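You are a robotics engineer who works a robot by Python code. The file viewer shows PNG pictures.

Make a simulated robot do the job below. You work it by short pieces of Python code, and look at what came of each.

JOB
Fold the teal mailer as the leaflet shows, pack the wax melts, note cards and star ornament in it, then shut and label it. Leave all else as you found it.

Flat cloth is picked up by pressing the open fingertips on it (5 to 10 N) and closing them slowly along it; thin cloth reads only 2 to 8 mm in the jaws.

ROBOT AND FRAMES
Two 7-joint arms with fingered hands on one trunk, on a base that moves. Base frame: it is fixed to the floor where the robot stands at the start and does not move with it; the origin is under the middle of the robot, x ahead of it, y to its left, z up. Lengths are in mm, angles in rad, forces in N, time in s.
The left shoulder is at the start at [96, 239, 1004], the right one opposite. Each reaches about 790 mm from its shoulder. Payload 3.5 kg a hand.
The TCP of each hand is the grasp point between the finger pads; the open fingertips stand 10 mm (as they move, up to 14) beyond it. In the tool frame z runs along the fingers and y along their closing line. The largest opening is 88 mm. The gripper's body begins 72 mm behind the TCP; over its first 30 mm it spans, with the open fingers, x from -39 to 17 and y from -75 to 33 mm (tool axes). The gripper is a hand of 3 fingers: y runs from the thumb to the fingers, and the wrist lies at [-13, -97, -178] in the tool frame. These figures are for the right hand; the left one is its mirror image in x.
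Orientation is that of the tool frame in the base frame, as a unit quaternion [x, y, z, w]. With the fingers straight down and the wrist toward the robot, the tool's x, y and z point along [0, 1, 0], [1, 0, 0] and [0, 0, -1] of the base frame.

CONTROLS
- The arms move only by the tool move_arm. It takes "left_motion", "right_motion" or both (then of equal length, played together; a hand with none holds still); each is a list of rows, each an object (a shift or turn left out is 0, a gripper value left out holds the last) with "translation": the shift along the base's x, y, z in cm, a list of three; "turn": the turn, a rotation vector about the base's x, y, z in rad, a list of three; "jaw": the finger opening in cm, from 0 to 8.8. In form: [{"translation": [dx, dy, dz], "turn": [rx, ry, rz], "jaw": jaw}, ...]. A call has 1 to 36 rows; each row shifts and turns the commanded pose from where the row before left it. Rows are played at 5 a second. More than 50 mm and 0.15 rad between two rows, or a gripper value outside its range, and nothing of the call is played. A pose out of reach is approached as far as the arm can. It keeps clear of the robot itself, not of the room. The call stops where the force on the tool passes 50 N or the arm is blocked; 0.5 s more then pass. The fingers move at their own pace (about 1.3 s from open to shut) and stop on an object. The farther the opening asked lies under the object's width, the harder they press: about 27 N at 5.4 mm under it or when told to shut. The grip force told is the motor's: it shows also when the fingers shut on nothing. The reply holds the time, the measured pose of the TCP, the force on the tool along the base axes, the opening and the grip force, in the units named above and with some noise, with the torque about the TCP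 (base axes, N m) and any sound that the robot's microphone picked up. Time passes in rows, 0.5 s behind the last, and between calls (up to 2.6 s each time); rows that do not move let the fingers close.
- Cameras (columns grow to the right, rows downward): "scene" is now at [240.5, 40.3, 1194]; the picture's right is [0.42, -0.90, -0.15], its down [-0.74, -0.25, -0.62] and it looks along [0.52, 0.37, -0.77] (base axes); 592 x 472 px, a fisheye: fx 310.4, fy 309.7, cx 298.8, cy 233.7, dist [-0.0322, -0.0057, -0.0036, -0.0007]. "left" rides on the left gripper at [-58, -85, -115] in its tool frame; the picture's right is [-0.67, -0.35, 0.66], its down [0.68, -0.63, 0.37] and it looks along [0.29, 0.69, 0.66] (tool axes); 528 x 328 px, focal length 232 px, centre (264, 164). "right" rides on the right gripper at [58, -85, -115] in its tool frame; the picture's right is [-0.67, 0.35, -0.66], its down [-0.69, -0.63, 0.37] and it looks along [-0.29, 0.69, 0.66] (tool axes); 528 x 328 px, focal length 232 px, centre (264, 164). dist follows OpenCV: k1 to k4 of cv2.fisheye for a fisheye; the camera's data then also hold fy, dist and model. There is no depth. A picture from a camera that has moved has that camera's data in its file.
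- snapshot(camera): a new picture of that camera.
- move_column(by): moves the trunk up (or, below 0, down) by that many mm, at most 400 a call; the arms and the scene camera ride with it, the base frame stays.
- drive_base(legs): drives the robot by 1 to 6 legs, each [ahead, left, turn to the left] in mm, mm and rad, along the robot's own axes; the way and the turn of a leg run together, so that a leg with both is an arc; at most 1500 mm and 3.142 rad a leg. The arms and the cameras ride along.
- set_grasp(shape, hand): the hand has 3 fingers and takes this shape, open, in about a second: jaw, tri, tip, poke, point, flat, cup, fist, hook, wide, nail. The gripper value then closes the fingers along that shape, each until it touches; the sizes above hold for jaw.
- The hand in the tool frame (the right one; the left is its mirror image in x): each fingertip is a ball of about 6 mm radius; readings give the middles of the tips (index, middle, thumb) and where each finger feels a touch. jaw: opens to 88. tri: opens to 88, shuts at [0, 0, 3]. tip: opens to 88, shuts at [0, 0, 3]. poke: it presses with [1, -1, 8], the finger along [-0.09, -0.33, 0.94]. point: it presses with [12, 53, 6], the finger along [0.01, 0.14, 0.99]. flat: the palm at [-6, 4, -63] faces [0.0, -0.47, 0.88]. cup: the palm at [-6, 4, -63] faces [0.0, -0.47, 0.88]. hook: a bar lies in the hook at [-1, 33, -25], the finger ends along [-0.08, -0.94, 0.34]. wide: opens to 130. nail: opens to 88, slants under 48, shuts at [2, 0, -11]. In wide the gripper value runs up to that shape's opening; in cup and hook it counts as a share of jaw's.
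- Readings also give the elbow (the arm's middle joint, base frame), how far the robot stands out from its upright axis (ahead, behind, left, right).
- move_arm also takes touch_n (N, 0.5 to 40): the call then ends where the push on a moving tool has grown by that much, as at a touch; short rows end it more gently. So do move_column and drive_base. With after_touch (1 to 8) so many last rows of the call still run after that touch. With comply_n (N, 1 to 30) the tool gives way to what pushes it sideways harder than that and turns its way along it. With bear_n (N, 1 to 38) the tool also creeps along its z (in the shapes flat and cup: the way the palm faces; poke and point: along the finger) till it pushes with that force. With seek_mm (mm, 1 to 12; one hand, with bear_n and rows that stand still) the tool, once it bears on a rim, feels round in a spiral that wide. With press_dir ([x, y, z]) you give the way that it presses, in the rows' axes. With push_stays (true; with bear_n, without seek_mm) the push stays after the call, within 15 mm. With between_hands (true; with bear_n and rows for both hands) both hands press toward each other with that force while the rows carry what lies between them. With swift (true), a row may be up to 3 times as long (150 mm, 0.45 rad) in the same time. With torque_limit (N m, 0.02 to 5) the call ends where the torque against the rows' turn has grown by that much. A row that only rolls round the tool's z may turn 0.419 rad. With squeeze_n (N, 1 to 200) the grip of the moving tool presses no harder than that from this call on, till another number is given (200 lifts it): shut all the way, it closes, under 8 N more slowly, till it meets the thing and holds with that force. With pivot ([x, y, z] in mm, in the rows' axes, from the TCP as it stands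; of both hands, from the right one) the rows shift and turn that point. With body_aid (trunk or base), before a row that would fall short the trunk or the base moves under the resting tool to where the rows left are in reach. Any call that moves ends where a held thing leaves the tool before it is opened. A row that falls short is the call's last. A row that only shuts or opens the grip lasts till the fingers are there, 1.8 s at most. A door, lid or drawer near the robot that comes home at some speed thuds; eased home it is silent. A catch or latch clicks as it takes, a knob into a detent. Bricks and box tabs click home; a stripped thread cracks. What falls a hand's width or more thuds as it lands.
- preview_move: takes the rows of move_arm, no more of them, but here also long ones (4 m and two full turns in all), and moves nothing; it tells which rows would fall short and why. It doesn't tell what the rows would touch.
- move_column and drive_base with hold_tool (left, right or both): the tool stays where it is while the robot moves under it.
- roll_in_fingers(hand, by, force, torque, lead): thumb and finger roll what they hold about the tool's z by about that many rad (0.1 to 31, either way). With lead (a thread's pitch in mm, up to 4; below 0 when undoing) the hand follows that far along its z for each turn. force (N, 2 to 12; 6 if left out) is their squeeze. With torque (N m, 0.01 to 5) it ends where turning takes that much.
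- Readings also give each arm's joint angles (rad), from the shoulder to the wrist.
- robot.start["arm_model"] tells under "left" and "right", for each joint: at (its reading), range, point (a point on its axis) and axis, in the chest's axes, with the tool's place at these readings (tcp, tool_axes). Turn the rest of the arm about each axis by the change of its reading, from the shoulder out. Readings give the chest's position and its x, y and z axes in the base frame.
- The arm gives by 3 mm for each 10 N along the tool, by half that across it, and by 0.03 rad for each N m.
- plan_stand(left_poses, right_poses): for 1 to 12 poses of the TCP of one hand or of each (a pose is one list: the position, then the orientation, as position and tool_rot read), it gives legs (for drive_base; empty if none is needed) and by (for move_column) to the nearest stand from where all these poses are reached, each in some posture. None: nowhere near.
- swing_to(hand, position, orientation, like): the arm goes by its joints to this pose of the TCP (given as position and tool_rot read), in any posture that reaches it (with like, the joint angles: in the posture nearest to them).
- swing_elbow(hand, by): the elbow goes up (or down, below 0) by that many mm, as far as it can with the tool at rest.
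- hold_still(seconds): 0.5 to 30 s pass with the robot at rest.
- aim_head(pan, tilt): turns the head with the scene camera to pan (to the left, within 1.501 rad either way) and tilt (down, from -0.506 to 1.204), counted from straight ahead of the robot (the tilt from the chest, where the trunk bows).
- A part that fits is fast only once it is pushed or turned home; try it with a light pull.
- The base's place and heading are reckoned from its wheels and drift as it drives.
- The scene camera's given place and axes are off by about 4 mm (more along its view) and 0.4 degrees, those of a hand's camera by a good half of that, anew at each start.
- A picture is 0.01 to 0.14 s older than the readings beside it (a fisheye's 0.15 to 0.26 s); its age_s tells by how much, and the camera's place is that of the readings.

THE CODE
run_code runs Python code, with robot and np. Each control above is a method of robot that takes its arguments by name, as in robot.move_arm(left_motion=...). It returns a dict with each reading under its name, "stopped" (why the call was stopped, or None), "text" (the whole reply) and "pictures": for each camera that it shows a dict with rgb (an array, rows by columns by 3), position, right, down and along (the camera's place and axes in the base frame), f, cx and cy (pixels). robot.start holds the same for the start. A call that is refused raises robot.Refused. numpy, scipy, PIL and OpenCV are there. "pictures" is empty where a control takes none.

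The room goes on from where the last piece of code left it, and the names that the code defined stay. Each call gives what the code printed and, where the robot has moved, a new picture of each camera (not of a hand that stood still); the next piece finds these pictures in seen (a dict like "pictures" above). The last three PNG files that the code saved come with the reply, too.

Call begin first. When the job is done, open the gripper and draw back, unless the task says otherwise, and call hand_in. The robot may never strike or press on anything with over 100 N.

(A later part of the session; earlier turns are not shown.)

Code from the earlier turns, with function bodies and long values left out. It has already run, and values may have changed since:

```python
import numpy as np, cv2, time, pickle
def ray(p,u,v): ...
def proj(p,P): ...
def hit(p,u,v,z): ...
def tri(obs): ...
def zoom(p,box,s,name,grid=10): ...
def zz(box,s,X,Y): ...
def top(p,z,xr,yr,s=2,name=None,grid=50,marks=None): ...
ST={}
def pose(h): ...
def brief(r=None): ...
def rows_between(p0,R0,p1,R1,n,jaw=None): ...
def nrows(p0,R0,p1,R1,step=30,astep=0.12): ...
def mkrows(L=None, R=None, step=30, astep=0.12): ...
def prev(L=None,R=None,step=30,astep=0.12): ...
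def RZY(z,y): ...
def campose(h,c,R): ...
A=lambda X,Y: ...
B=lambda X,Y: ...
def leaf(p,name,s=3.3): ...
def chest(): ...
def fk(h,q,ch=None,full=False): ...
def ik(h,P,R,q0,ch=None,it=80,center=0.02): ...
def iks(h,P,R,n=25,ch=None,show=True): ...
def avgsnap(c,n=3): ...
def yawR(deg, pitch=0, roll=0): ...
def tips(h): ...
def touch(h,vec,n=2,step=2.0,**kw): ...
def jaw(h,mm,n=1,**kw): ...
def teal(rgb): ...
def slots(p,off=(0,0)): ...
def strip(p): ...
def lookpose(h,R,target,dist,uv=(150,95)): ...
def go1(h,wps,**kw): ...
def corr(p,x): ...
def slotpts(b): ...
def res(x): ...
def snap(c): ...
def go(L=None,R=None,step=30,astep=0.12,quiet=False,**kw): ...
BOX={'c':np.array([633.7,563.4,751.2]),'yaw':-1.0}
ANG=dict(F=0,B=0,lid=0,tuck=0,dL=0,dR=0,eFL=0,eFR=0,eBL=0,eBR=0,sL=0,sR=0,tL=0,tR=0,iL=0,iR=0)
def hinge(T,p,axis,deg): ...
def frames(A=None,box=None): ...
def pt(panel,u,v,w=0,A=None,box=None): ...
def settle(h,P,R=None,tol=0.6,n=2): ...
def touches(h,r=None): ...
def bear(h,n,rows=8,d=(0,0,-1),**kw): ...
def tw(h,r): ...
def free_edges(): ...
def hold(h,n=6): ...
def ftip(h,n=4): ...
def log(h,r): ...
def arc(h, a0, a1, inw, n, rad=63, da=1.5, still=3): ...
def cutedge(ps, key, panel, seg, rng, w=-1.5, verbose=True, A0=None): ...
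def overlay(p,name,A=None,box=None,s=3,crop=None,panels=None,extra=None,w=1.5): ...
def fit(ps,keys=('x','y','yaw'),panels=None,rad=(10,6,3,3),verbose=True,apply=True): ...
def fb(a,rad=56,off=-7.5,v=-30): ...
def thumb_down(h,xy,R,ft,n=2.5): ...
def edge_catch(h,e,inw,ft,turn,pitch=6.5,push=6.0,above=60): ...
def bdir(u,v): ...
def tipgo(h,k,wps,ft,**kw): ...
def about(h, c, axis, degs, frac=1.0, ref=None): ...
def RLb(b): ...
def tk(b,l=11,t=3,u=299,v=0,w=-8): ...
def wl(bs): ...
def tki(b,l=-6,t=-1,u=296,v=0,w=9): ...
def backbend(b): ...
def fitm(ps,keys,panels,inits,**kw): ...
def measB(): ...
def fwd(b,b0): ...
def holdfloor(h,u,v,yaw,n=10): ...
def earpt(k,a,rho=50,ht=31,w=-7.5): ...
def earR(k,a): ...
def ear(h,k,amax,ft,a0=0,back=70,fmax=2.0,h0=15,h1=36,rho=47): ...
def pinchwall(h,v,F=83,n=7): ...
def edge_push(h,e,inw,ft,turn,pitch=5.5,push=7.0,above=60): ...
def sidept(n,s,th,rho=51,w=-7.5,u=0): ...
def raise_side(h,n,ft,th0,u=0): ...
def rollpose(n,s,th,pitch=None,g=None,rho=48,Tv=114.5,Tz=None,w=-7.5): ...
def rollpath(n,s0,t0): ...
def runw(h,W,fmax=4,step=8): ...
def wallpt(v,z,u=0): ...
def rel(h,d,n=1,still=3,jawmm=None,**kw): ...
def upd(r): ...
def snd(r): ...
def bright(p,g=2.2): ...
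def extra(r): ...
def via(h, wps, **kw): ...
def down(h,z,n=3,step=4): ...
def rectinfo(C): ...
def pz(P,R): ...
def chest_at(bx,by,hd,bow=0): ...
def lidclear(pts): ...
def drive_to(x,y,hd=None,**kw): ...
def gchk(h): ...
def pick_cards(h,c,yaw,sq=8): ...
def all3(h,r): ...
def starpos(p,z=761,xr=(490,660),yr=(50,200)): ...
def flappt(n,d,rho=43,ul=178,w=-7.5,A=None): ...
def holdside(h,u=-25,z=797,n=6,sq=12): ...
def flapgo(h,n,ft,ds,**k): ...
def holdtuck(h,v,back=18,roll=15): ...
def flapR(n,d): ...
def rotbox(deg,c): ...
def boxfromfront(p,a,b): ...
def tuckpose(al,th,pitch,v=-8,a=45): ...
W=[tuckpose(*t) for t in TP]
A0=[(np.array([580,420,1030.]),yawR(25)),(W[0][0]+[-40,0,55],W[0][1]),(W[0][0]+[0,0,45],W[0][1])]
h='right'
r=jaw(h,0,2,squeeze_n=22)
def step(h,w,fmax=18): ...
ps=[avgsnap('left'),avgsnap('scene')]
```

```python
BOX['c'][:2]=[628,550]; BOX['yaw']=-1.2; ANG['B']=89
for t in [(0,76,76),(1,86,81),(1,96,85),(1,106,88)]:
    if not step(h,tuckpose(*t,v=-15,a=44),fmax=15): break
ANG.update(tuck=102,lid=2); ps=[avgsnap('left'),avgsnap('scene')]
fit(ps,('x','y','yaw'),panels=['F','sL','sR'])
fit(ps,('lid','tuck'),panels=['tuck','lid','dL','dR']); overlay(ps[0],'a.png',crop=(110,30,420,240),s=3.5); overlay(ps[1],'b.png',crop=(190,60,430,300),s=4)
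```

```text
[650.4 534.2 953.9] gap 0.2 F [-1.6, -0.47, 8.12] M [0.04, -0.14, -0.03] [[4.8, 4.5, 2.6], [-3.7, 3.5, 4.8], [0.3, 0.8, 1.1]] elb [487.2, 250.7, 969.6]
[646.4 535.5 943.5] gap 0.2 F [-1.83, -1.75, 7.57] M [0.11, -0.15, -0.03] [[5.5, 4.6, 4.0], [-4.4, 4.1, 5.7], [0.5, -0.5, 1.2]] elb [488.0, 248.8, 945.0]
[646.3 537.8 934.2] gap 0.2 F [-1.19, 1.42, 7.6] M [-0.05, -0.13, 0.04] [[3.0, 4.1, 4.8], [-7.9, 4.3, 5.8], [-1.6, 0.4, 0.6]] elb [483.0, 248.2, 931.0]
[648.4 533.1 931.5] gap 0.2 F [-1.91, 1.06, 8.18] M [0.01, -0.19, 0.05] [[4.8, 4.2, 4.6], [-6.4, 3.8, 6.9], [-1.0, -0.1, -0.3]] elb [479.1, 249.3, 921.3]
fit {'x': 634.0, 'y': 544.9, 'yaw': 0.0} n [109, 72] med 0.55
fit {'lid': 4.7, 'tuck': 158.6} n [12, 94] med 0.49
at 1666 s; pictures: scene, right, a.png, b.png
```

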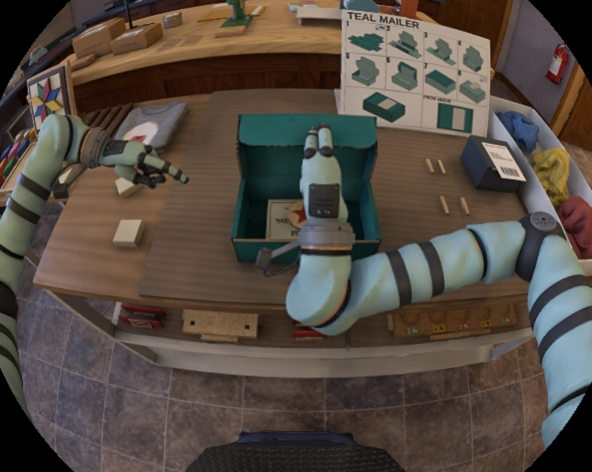

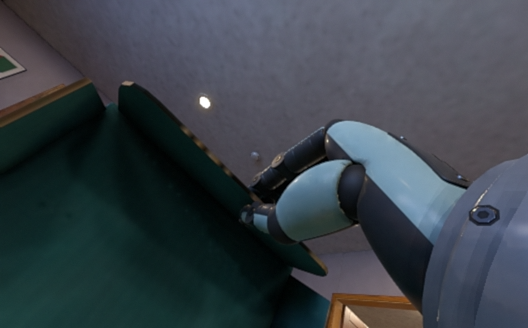

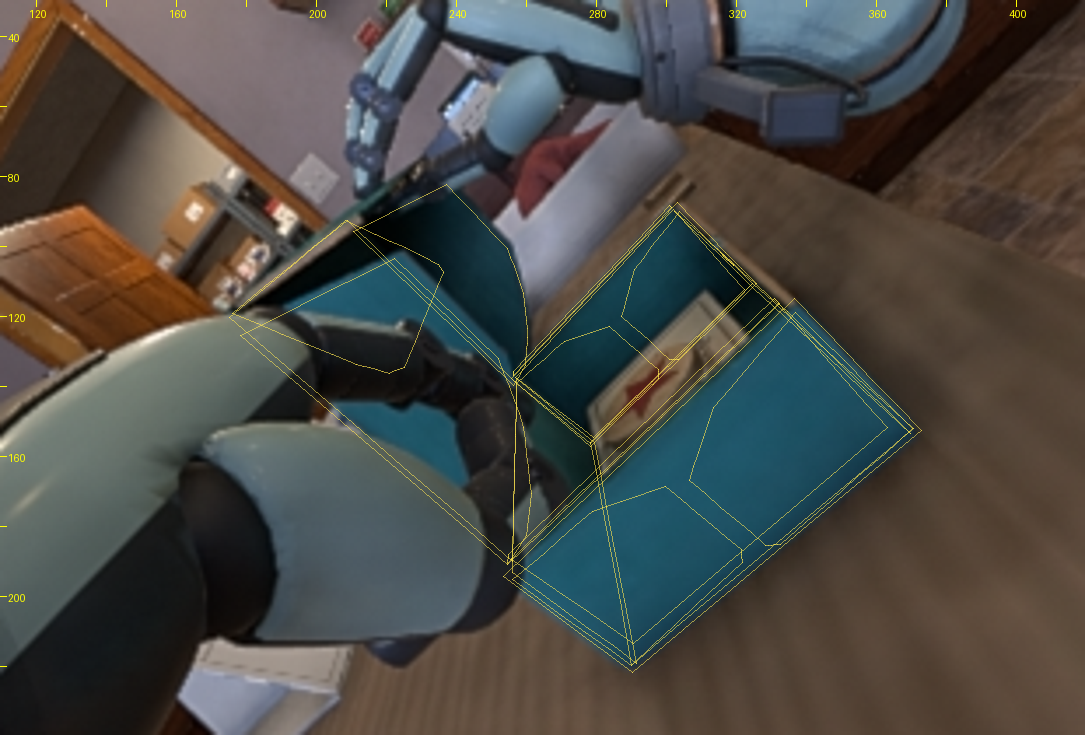

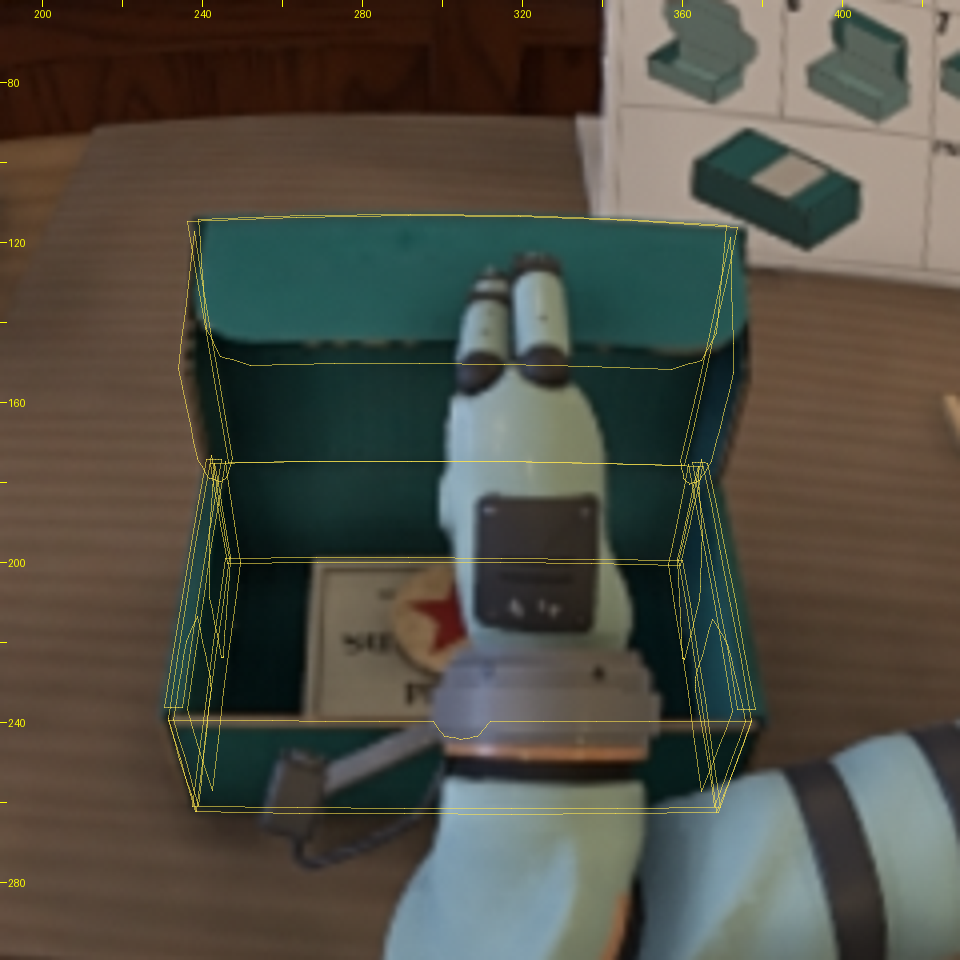

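```python
BOX['c'][:2]=[632,545]; BOX['yaw']=-0.3; ANG.update(tuck=101)
for t in [(3,90,82),(3,78,76),(3,68,70)]:
    step(h,tuckpose(*t,v=-10,a=44),fmax=15)
    if ST['right_mean force'][2]<1: break
r=jaw(h,36,3); back=-pose(h)[1].apply([0,0,1]); r=rel(h,back*50,n=5,still=1)
via(h,[(np.array([560,450,1000.]),yawR(20,45)),(np.array([590,330,900.]),yawR(75,15))]); upd(robot.hold_still(seconds=0.5)); print(ST['right_elbow'],ST['right_joint angles'])
ANG.update(tuck=68,lid=2); ps=[avgsnap('left'),avgsnap('scene'),avgsnap('right')]
fit(ps,('x','y','yaw'),panels=['F','sL','sR'])
fit(ps,('lid','tuck','dL','dR'),panels=['tuck','lid','dL','dR']); overlay(ps[0],'a.png',crop=(110,30,420,240),s=3.5); overlay(ps[1],'b.png',crop=(190,60,430,300),s=4); overlay(ps[2],'c.png',s=2)
```

```text
[645.8 531.8 937.5] gap 0.2 F [-0.98, -1.95, 5.69] M [0.09, -0.18, -0.05] [[5.3, 3.5, 4.4], [-3.1, 4.1, 6.9], [-1.2, -0.6, 0.3]] elb [483.9, 241.7, 929.0]
[645.1 537.  947.9] gap 0.2 F [-0.1, -0.79, 3.23] M [0.01, -0.1, -0.01] [[5.3, 4.4, 4.4], [-9.3, 3.9, 6.5], [-0.9, -0.3, 0.5]] elb [481.4, 239.1, 935.9]
[650.2 534.2 954.6] gap 0.2 F [0.29, 1.24, 1.3] M [0.01, -0.05, 0.0] [[4.8, 3.6, 4.3], [-10.6, 2.6, 4.3], [-3.2, -0.2, 1.1]] elb [484.2, 235.9, 939.0]
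[603.8 535.2 973.8] gap 36.3 gf 0.0 F None oF None []
  >> ['right hand out of reach, approached as far as the arm can: row 3 (row 3: joint 4 at its end (1 is at the shoulder); short by 18.0 mm and 0.105 rad)']
t=1675.2 stop=None
 L p=[638.9 771.4 851.4] z=[ 0.01 -0.42 -0.91] y=[ 0.03 -0.91  0.42] F=[ 0.  -0.5 -0.2] gap=80.6 gf=0.0
 R p=[587.4 501.7 981.2] z=[ 0.86  0.11 -0.5 ] y=[0.49 0.09 0.86] F=[-0.4  0.3 -0.3] gap=36.3 gf=0.0
  | right hand out of reach, approached as far as the arm can: row 3 (row 3: joint 4 at its end (1 is at the shoulder); short by 18.0 mm and 0.105 rad)
  | right joints allow a turn about the tool's z of: [1.396, 0.0]
  | stops so far: 2, the hardest at 55 N
[452.4, 207.3, 870.6] [1.304, 0.712, -0.838, 2.524, 0.407, -2.136, 1.817]
fit {'x': 633.4, 'y': 545.9, 'yaw': 0.0} n [112, 96] med 0.71
fit {'lid': 4.5, 'tuck': 64.6, 'dL': 95.3, 'dR': 92.6} n [55, 80, 33] med 0.53
at 1676 s; pictures: scene, right, a.png, b.png, c.png
```

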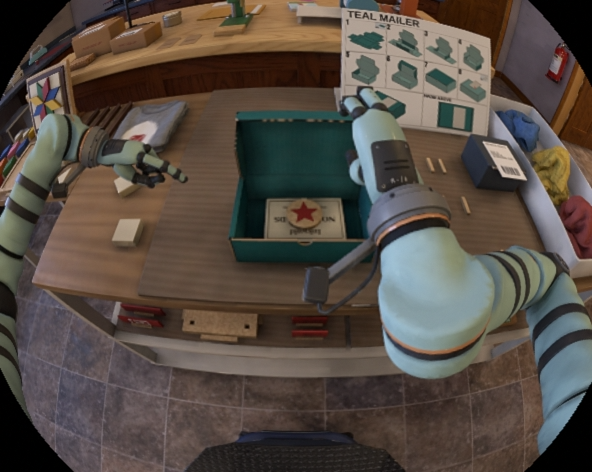

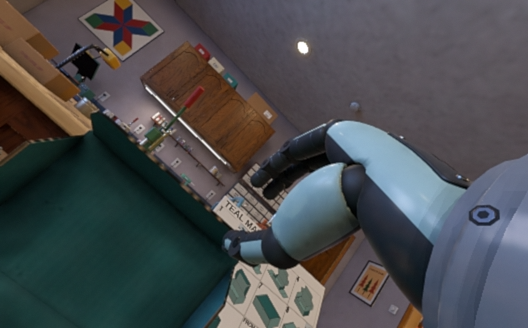

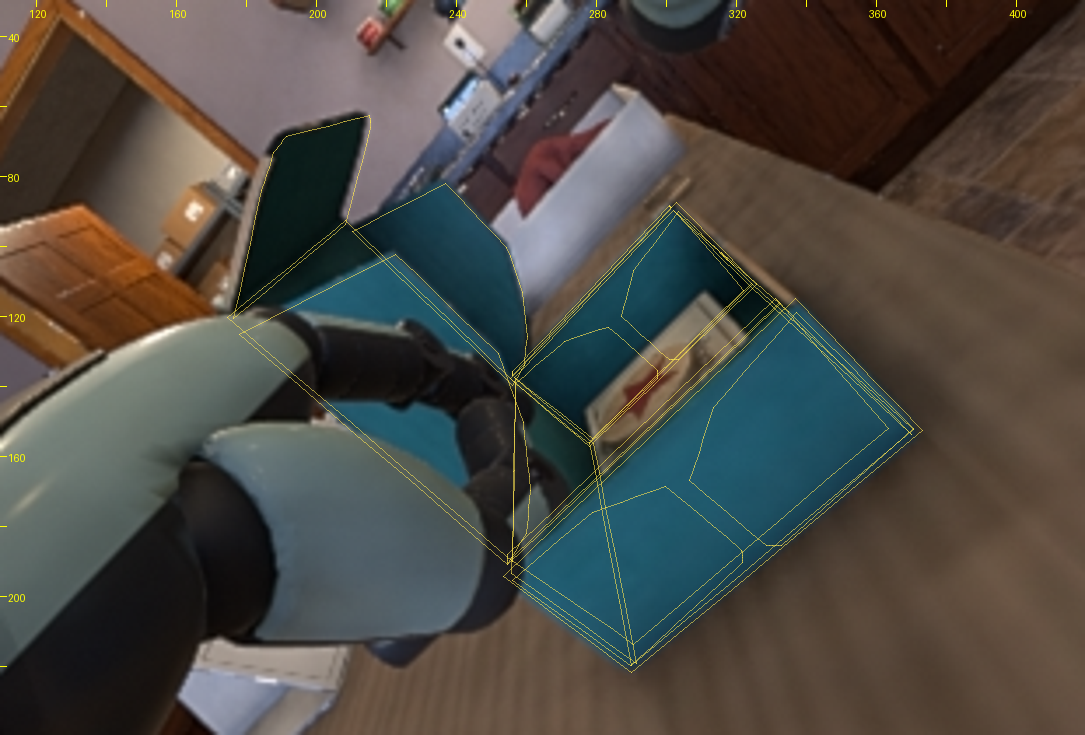

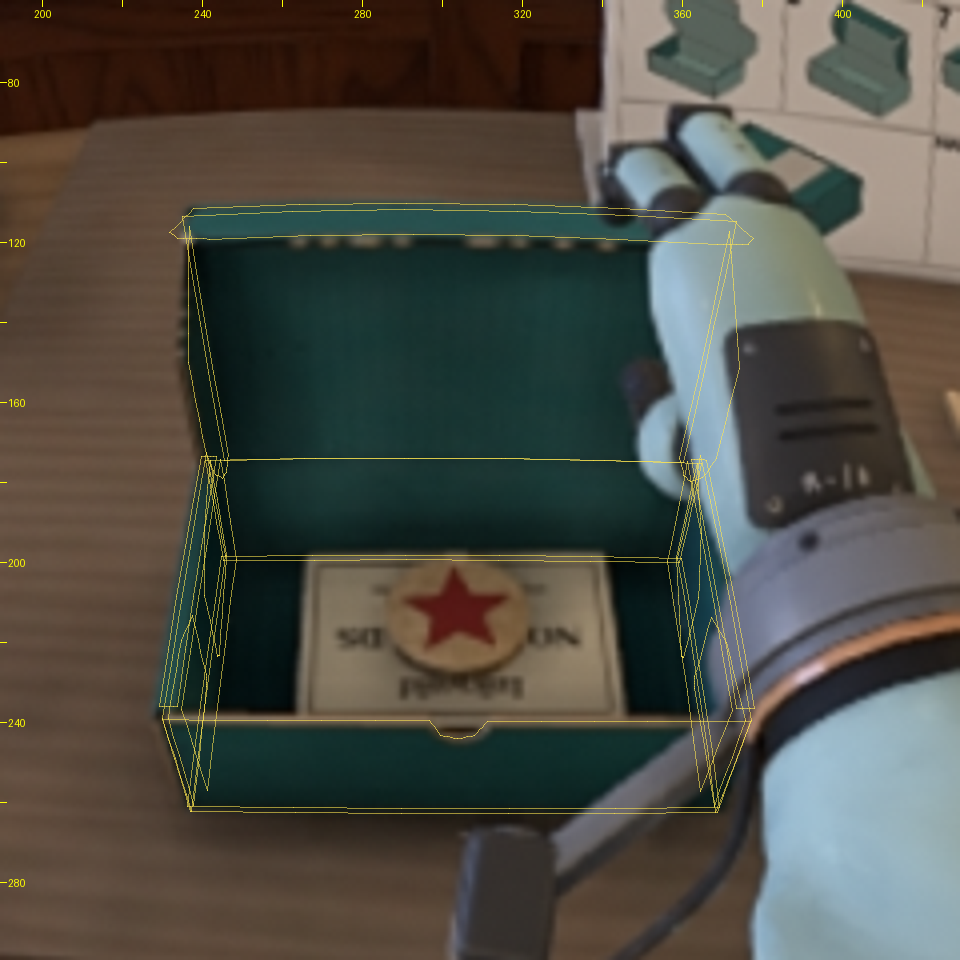

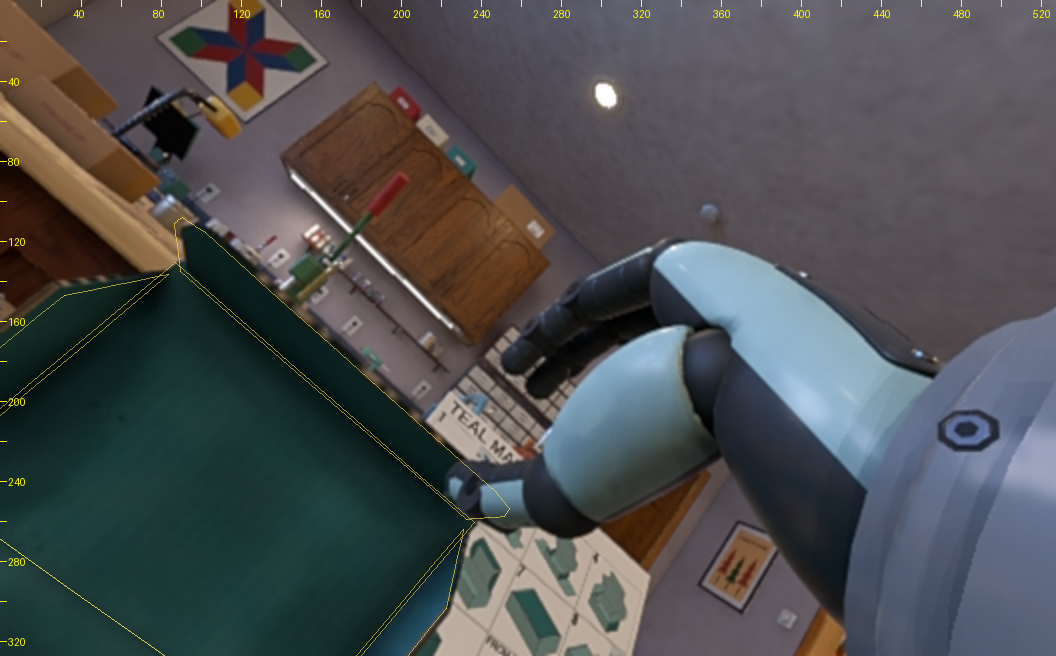

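```python
h='right'
via(h,[(np.array([605,505,1010.]),yawR(10,35)),(np.array([630,540,1020.]),yawR(10,20))]); print(ST['right_elbow'],ST['right_joint angles'])
upd(robot.set_grasp(shape='poke',hand='right')); ftP=ftip('right',3); print(ftP)
ANG.update(tuck=66,dL=91,dR=93); VV=35
def lidpose(al,th,pitch,a=38,w=-7.5,v=VV):
    P=pt('tuck',257+a,v,w,A={'lid':90+al-ANG['B'],'tuck':th}); R=yawR(BOX['yaw']+12,pitch)
    return P-R.apply(ftP[0]),R
LP=[(4,67,20),(10,74,22),(17,78,26),(24,81,30),(31,83,35),(38,85,40),(45,87,46),(52,91,52),(57,97,58),(60,103,62),(62,108,65),(66,108,66),(71,104,66)]
W=[lidpose(*t) for t in LP]; s0=lidpose(4,66,20,w=-25)
r=prev(R=[s0]+W); print([w[0].round() for w in W])
if 'every row' in r['text']:
    via(h,[(s0[0]+[0,0,15],s0[1]),s0]); settle(h,*s0,n=1)
    for w in W[:5]:
        if not step(h,w,fmax=8) and np.linalg.norm(ST['right_mean force'])>8: break
    ANG.update(tuck=83,lid=32); ps=[avgsnap('left'),avgsnap('scene')]
    fit(ps,('x','y','yaw'),panels=['F','sL','sR']); fit(ps,('lid','tuck'),panels=['tuck','lid','dL','dR'])
    overlay(ps[0],'a.png',crop=(110,30,420,240),s=3.5); overlay(ps[1],'b.png',crop=(190,60,430,300),s=4)
```

```text
[495.7, 296.8, 959.6] [1.674, 0.499, -0.489, 1.995, 1.655, -2.667, 2.037]
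[[  2.2   -0.9    3.2 ]
 [ -7.    -3.6  -39.7 ]
 [  5.6   -2.67 -33.63]]
every row is in reach
right fingertips at the last pose, as now bent (base frame): [[569.0, 581.0, 819.0], [531.0, 564.0, 833.0], [534.0, 577.0, 831.0]]
[array([658., 579., 964.]), array([641., 579., 954.]), array([624., 579., 943.]), array([609., 579., 931.]), array([596., 578., 918.]), array([585., 578., 903.]), array([576., 578., 887.]), array([569., 578., 869.]), array([568., 578., 855.]), array([569., 578., 846.]), array([572., 578., 840.]), array([570., 578., 831.]), array([567., 578., 820.])]
[658.6 579.1 964.1] gap 0.2 F [0.02, 0.32, 0.46] M [-0.02, -0.01, 0.02] [[1.7, -2.5, 6.3], None, None] elb [487.1, 318.1, 914.7]
[640.9 576.9 953.9] gap 0.2 F [0.46, 0.3, 1.38] M [0.01, 0.01, -0.01] [[2.1, -1.9, 6.4], None, None] elb [485.9, 311.7, 904.5]
[626.7 578.2 943.3] gap 0.2 F [0.12, -0.34, 1.95] M [0.03, 0.01, -0.02] [[2.8, 2.5, 8.9], None, None] elb [480.2, 303.7, 886.0]
[608.4 578.9 933.1] gap 0.2 F [0.11, -0.06, 2.37] M [0.01, -0.02, -0.02] [[3.7, 3.6, 8.6], None, None] elb [474.3, 301.6, 867.6]
[596.3 578.7 917.5] gap 0.2 F [-0.36, 0.11, 1.78] M [-0.03, 0.02, 0.04] None elb [468.2, 288.4, 855.5]
fit {'x': 633.8, 'y': 546.4, 'yaw': 0.1} n [109, 31] med 0.5
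fit {'lid': 38.8, 'tuck': 138.3} n [4, 34] med 1.1
at 1693 s; pictures: scene, right, a.png, b.png
```

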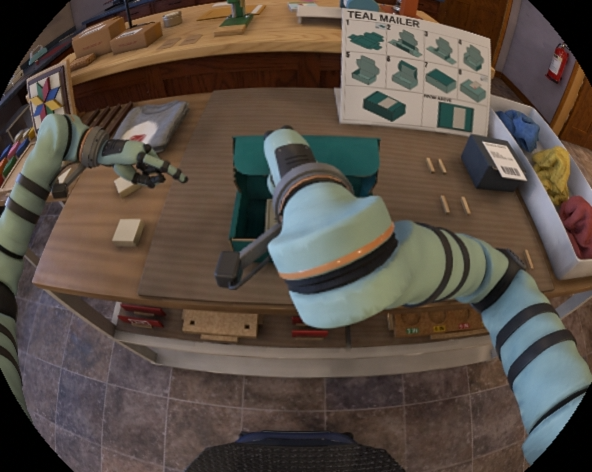

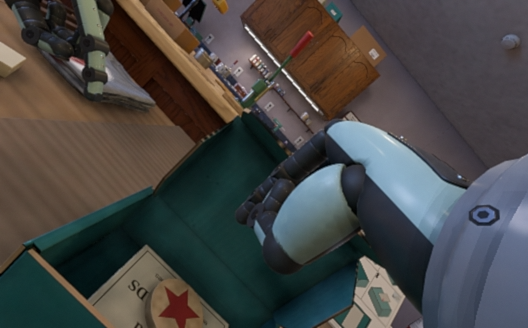

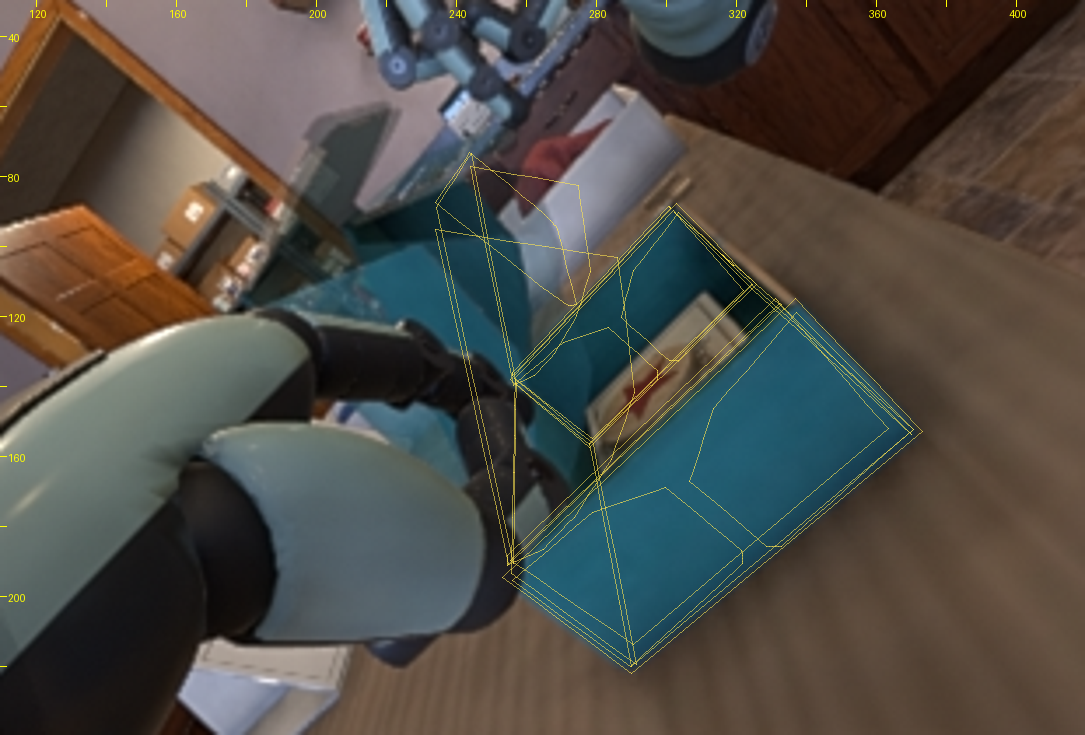

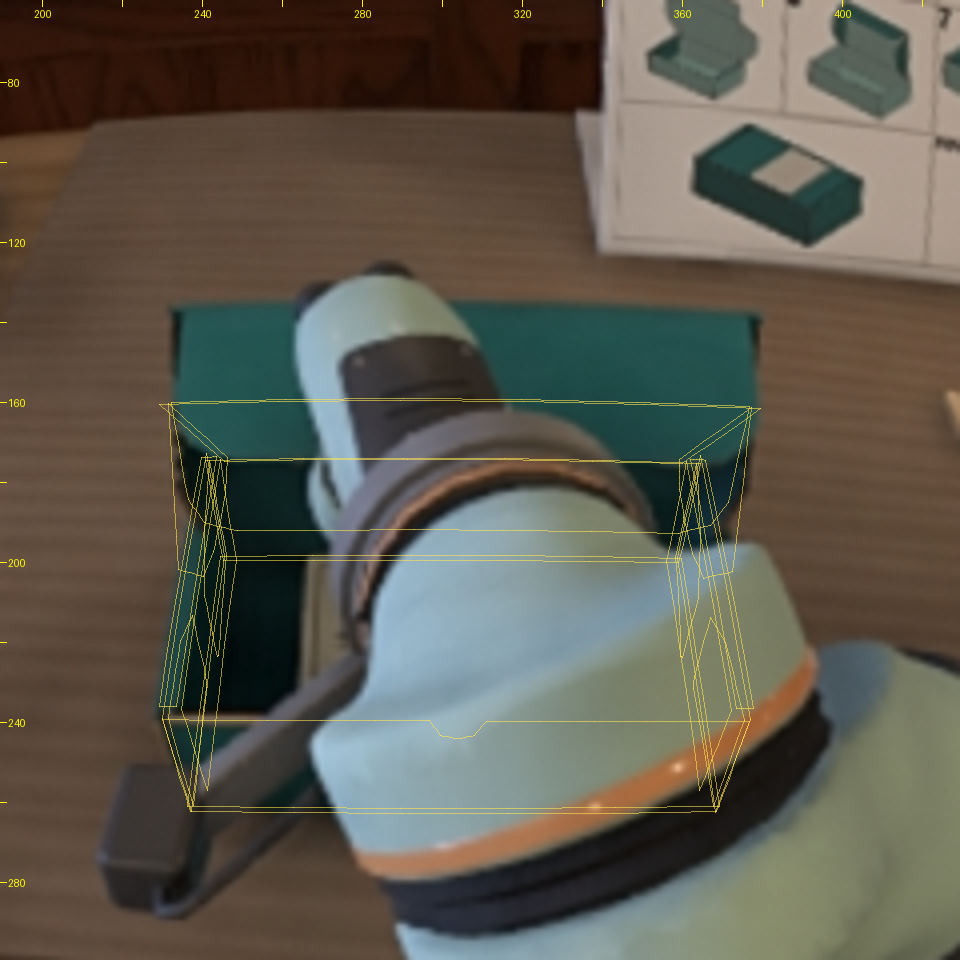

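```python
h='right'; p,R=pose(h)
via(h,[(p+[-25,0,5],R),(p+[-25,0,75],yawR(12,22))],step=12)
via(h,[(np.array([570,540,1030.]),yawR(10,0))]); upd(robot.set_grasp(shape='flat',hand='right')); ftF=ftip('right',3); print(ftF,ST['right_elbow'])
ANG.update(tuck=68,lid=8); ps=[avgsnap('left'),avgsnap('scene'),avgsnap('right')]
fit(ps,('x','y','yaw'),panels=['F','sL','sR']); fit(ps,('lid','tuck'),panels=['tuck','lid','dL','dR'])
overlay(ps[0],'a.png',crop=(110,30,420,240),s=3.5); overlay(ps[2],'b.png',s=2)
```

```text
[[ 10.23  80.73 -20.8 ]
 [ -8.93  86.8  -13.3 ]
 [ 33.87  47.73 -39.17]] [473.7, 243.2, 1103.5]
fit {'x': 633.6, 'y': 545.3, 'yaw': -0.0} n [112, 134, 103] med 0.76
fit {'lid': 8.4, 'tuck': 66.2} n [52, 118, 112] med 0.75
at 1700 s; pictures: scene, right, a.png, b.png
```

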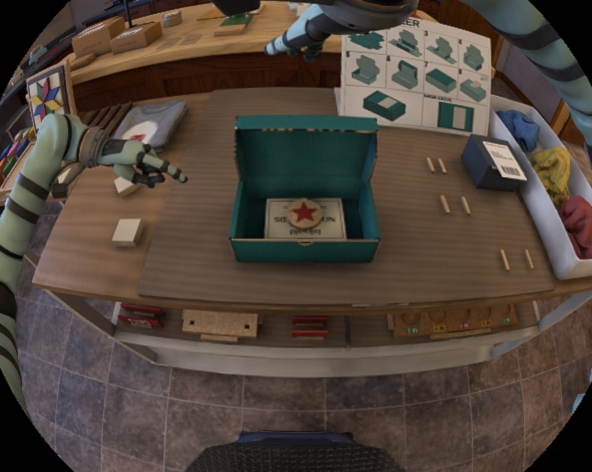

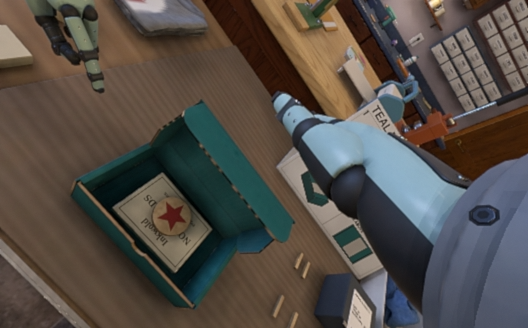

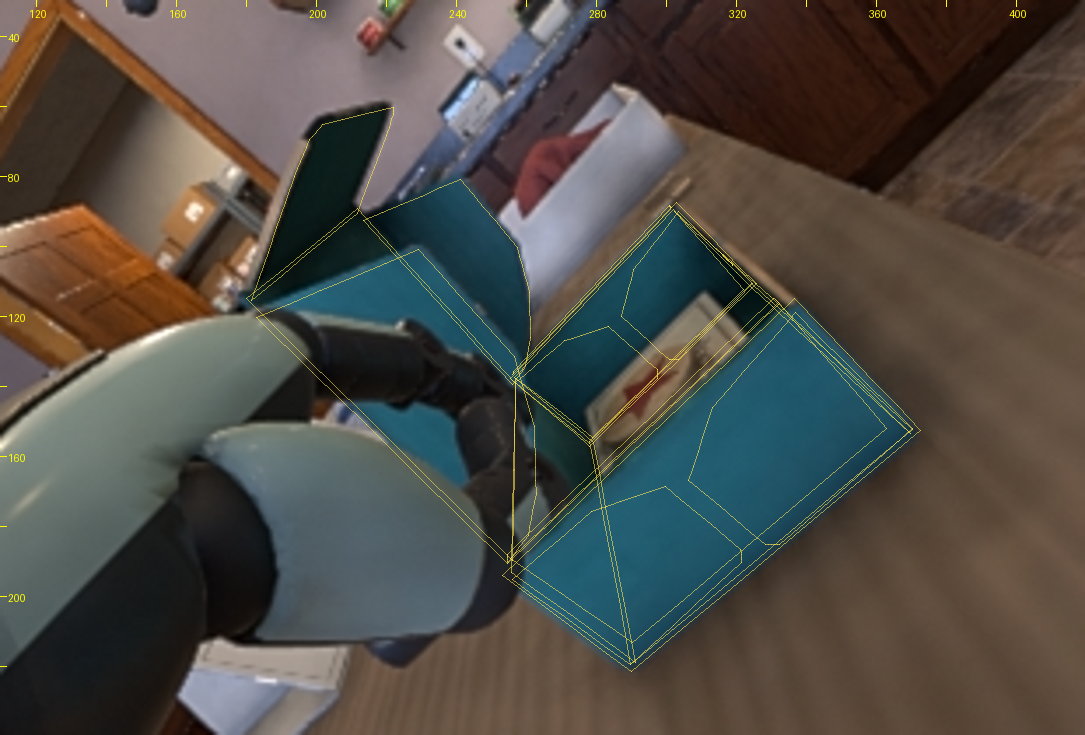

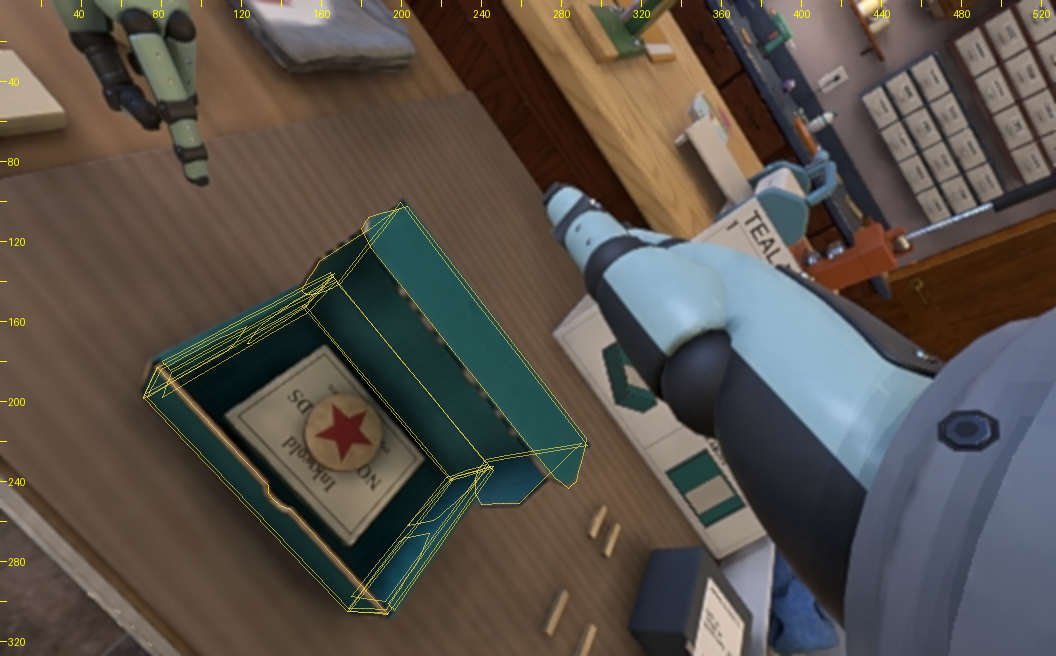

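```python
CF=np.array([-9,61.5,-18.2])
def flatpose(al,pitch,v=-30,off=0):
    Kp=pt('lid',258,v,-1.0,A={'lid':90+al-ANG['B']}); R=yawR(BOX['yaw']+8,pitch)
    return Kp-R.apply(CF+np.array([0,-0.47,0.88])*off),R
def step(h,w,fmax=18):
    r=go1(h,[w[:2]],step=5,astep=0.06,quiet=True); r=upd(robot.hold_still(seconds=0.5)); o='left' if h=='right' else 'right'
    print(pose(h)[0],'F',r[h+'_mean force'],tw(h,r),'oF',r[o+'_mean force'],'elb',r[h+'_elbow']); return np.linalg.norm(r[h+'_mean force'])<fmax and not r['stopped']
s0=flatpose(7.4,0,off=15); W=[flatpose(a,p_) for a,p_ in ((7.4,0),(13,0),(19,0),(25,0),(31,0),(38,2),(45,5),(52,9),(57,12))]
r=prev(R=[s0]+W); assert 'every row' in r['text']
via(h,[(s0[0]+[0,0,20],s0[1]),s0]); settle(h,*s0,n=1)
for i,w in enumerate(W[:7]):
    if not step(h,w,fmax=7): break
ANG.update(lid=46); ps=[snap('left'),snap('scene'),snap('right')]
overlay(ps[0],'a.png',crop=(110,30,420,240),s=3.5); overlay(ps[2],'b.png',s=2)
```

```text
every row is in reach
right fingertips at the last pose, as now bent (base frame): [[611.0, 537.0, 892.0], [618.0, 519.0, 883.0], [571.0, 555.0, 903.0]]
[622.7 514.3 923.1] F [0.23, 0.42, -0.15] None oF [-0.02, 0.18, -0.09] elb [483.3, 219.8, 1004.1]
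[611.2 516.2 920.7] F [0.02, 0.05, 0.27] None oF [0.12, -0.1, 0.38] elb [479.7, 217.6, 1005.0]
[598.6 514.9 918.2] F [0.11, -0.06, 0.03] [[670.5, 536.0, 938.8], None, None] oF [0.29, -0.29, 0.48] elb [482.7, 215.1, 1008.0]
[583.8 516.8 913.1] F [1.25, -0.07, 0.5] [[654.9, 536.5, 936.4], None, None] oF [0.04, -0.36, 0.03] elb [479.0, 215.1, 1012.4]
[572.3 515.9 907.5] F [0.23, 0.32, 2.05] [[642.3, 535.4, 930.4], None, None] oF [-0.07, 0.07, 0.13] elb [478.6, 210.1, 1011.0]
[561.1 516.5 894.4] F [0.74, -0.08, 1.31] [[630.2, 535.9, 926.0], [629.7, 518.4, 925.4], None] oF [0.13, -0.29, -0.14] elb [477.8, 207.0, 1003.2]
[549.3 514.2 882.7] F [0.85, -0.49, 1.06] [None, [612.9, 515.6, 919.3], None] oF [0.37, -0.35, 0.15] elb [476.6, 208.1, 995.4]
at 1715 s; pictures: scene, right, a.png, b.png
```

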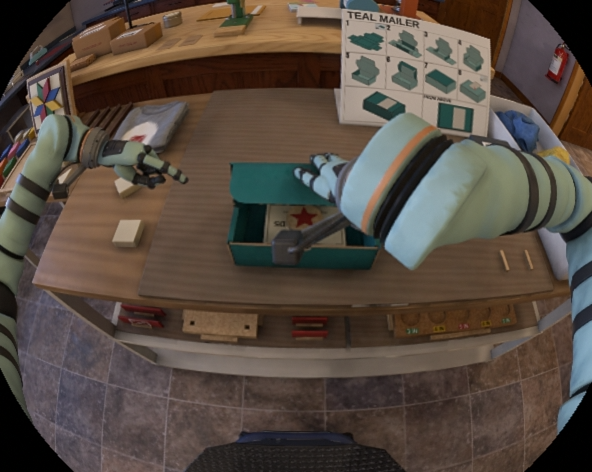

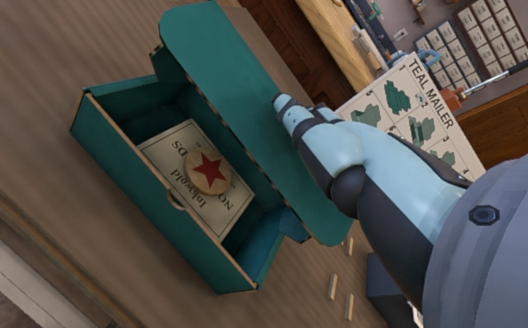

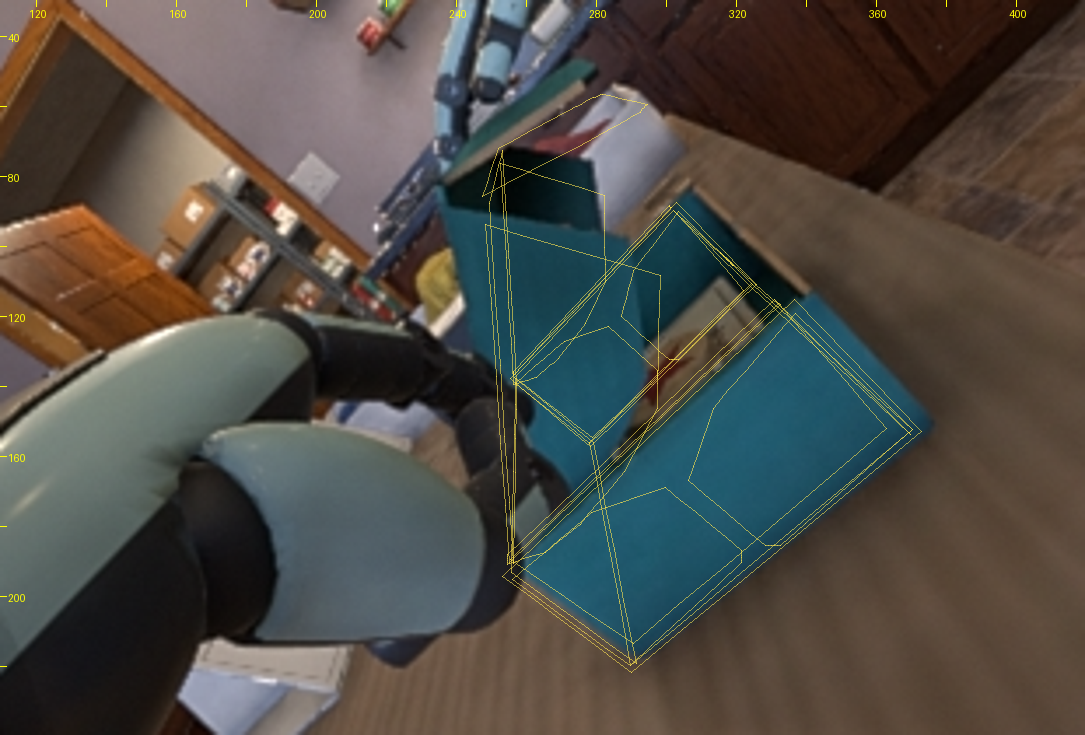

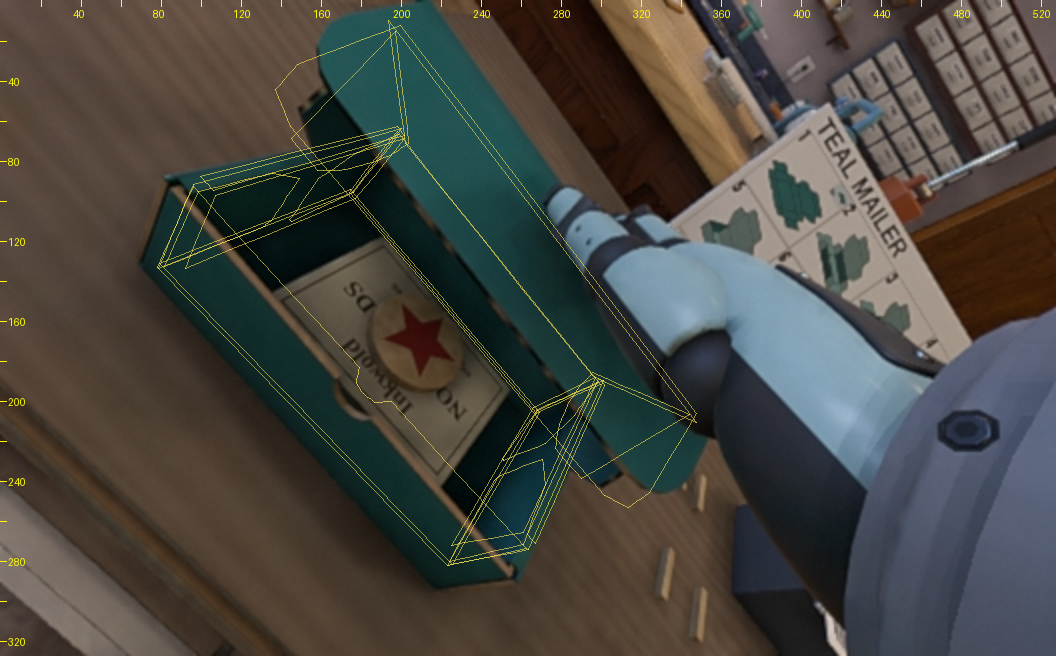

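```python
BOX['c'][0]-=8; ANG.update(lid=37)
ps=[avgsnap('left'),avgsnap('scene'),avgsnap('right')]
for i in range(2):
    fit(ps,('x','y','yaw'),panels=['F','sL','sR']); fit(ps,('lid','tuck'),panels=['tuck','lid','dL','dR'])
CF=np.array([-9,59,-21.])
for a,p_ in ((44,7),(50,10),(56,13)):
    if not step(h,flatpose(a,p_),fmax=7): break
ANG.update(lid=55,tuck=66); ps=[avgsnap('left'),avgsnap('scene'),avgsnap('right')]
fit(ps,('x','y','yaw'),panels=['F','sL','sR']); fit(ps,('lid','tuck'),panels=['tuck','lid','dL','dR'])
overlay(ps[0],'a.png',crop=(170,0,420,240),s=4); overlay(ps[2],'b.png',s=2); zoom(bright(ps[2],1.6),(200,170,360,328),6,'c.png')
```

```text
fit {'x': 624.1, 'y': 546.4, 'yaw': -2.2} n [104, 103, 71] med 0.81
fit {'lid': 38.6, 'tuck': 65.7} n [52, 63, 38] med 0.86
fit {'x': 624.1, 'y': 546.5, 'yaw': -2.2} n [104, 102, 70] med 0.79
fit {'lid': 38.6, 'tuck': 66.9} n [51, 63, 36] med 0.82
[546.1 520.4 877.3] F [0.56, -0.88, 1.15] [[607.7, 536.3, 912.5], None, None] oF [0.03, 0.26, 0.15] elb [479.5, 216.6, 1005.0]
[534.7 522.  869. ] F [0.47, 0.31, 1.76] [[591.6, 538.3, 901.7], None, None] oF [-0.14, 0.06, 0.01] elb [480.7, 219.0, 998.6]
[532.  521.3 851.1] F [0.09, 0.96, 1.56] [[588.5, 537.3, 896.3], None, None] oF [-0.04, -0.4, -0.29] elb [481.4, 217.7, 988.2]
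fit {'x': 623.4, 'y': 547.2, 'yaw': -2.1} n [95, 69, 90] med 0.72
fit {'lid': 51.4, 'tuck': 64.0} n [54, 130, 17] med 0.95
at 1720 s; pictures: scene, right, a.png, b.png, c.png
```

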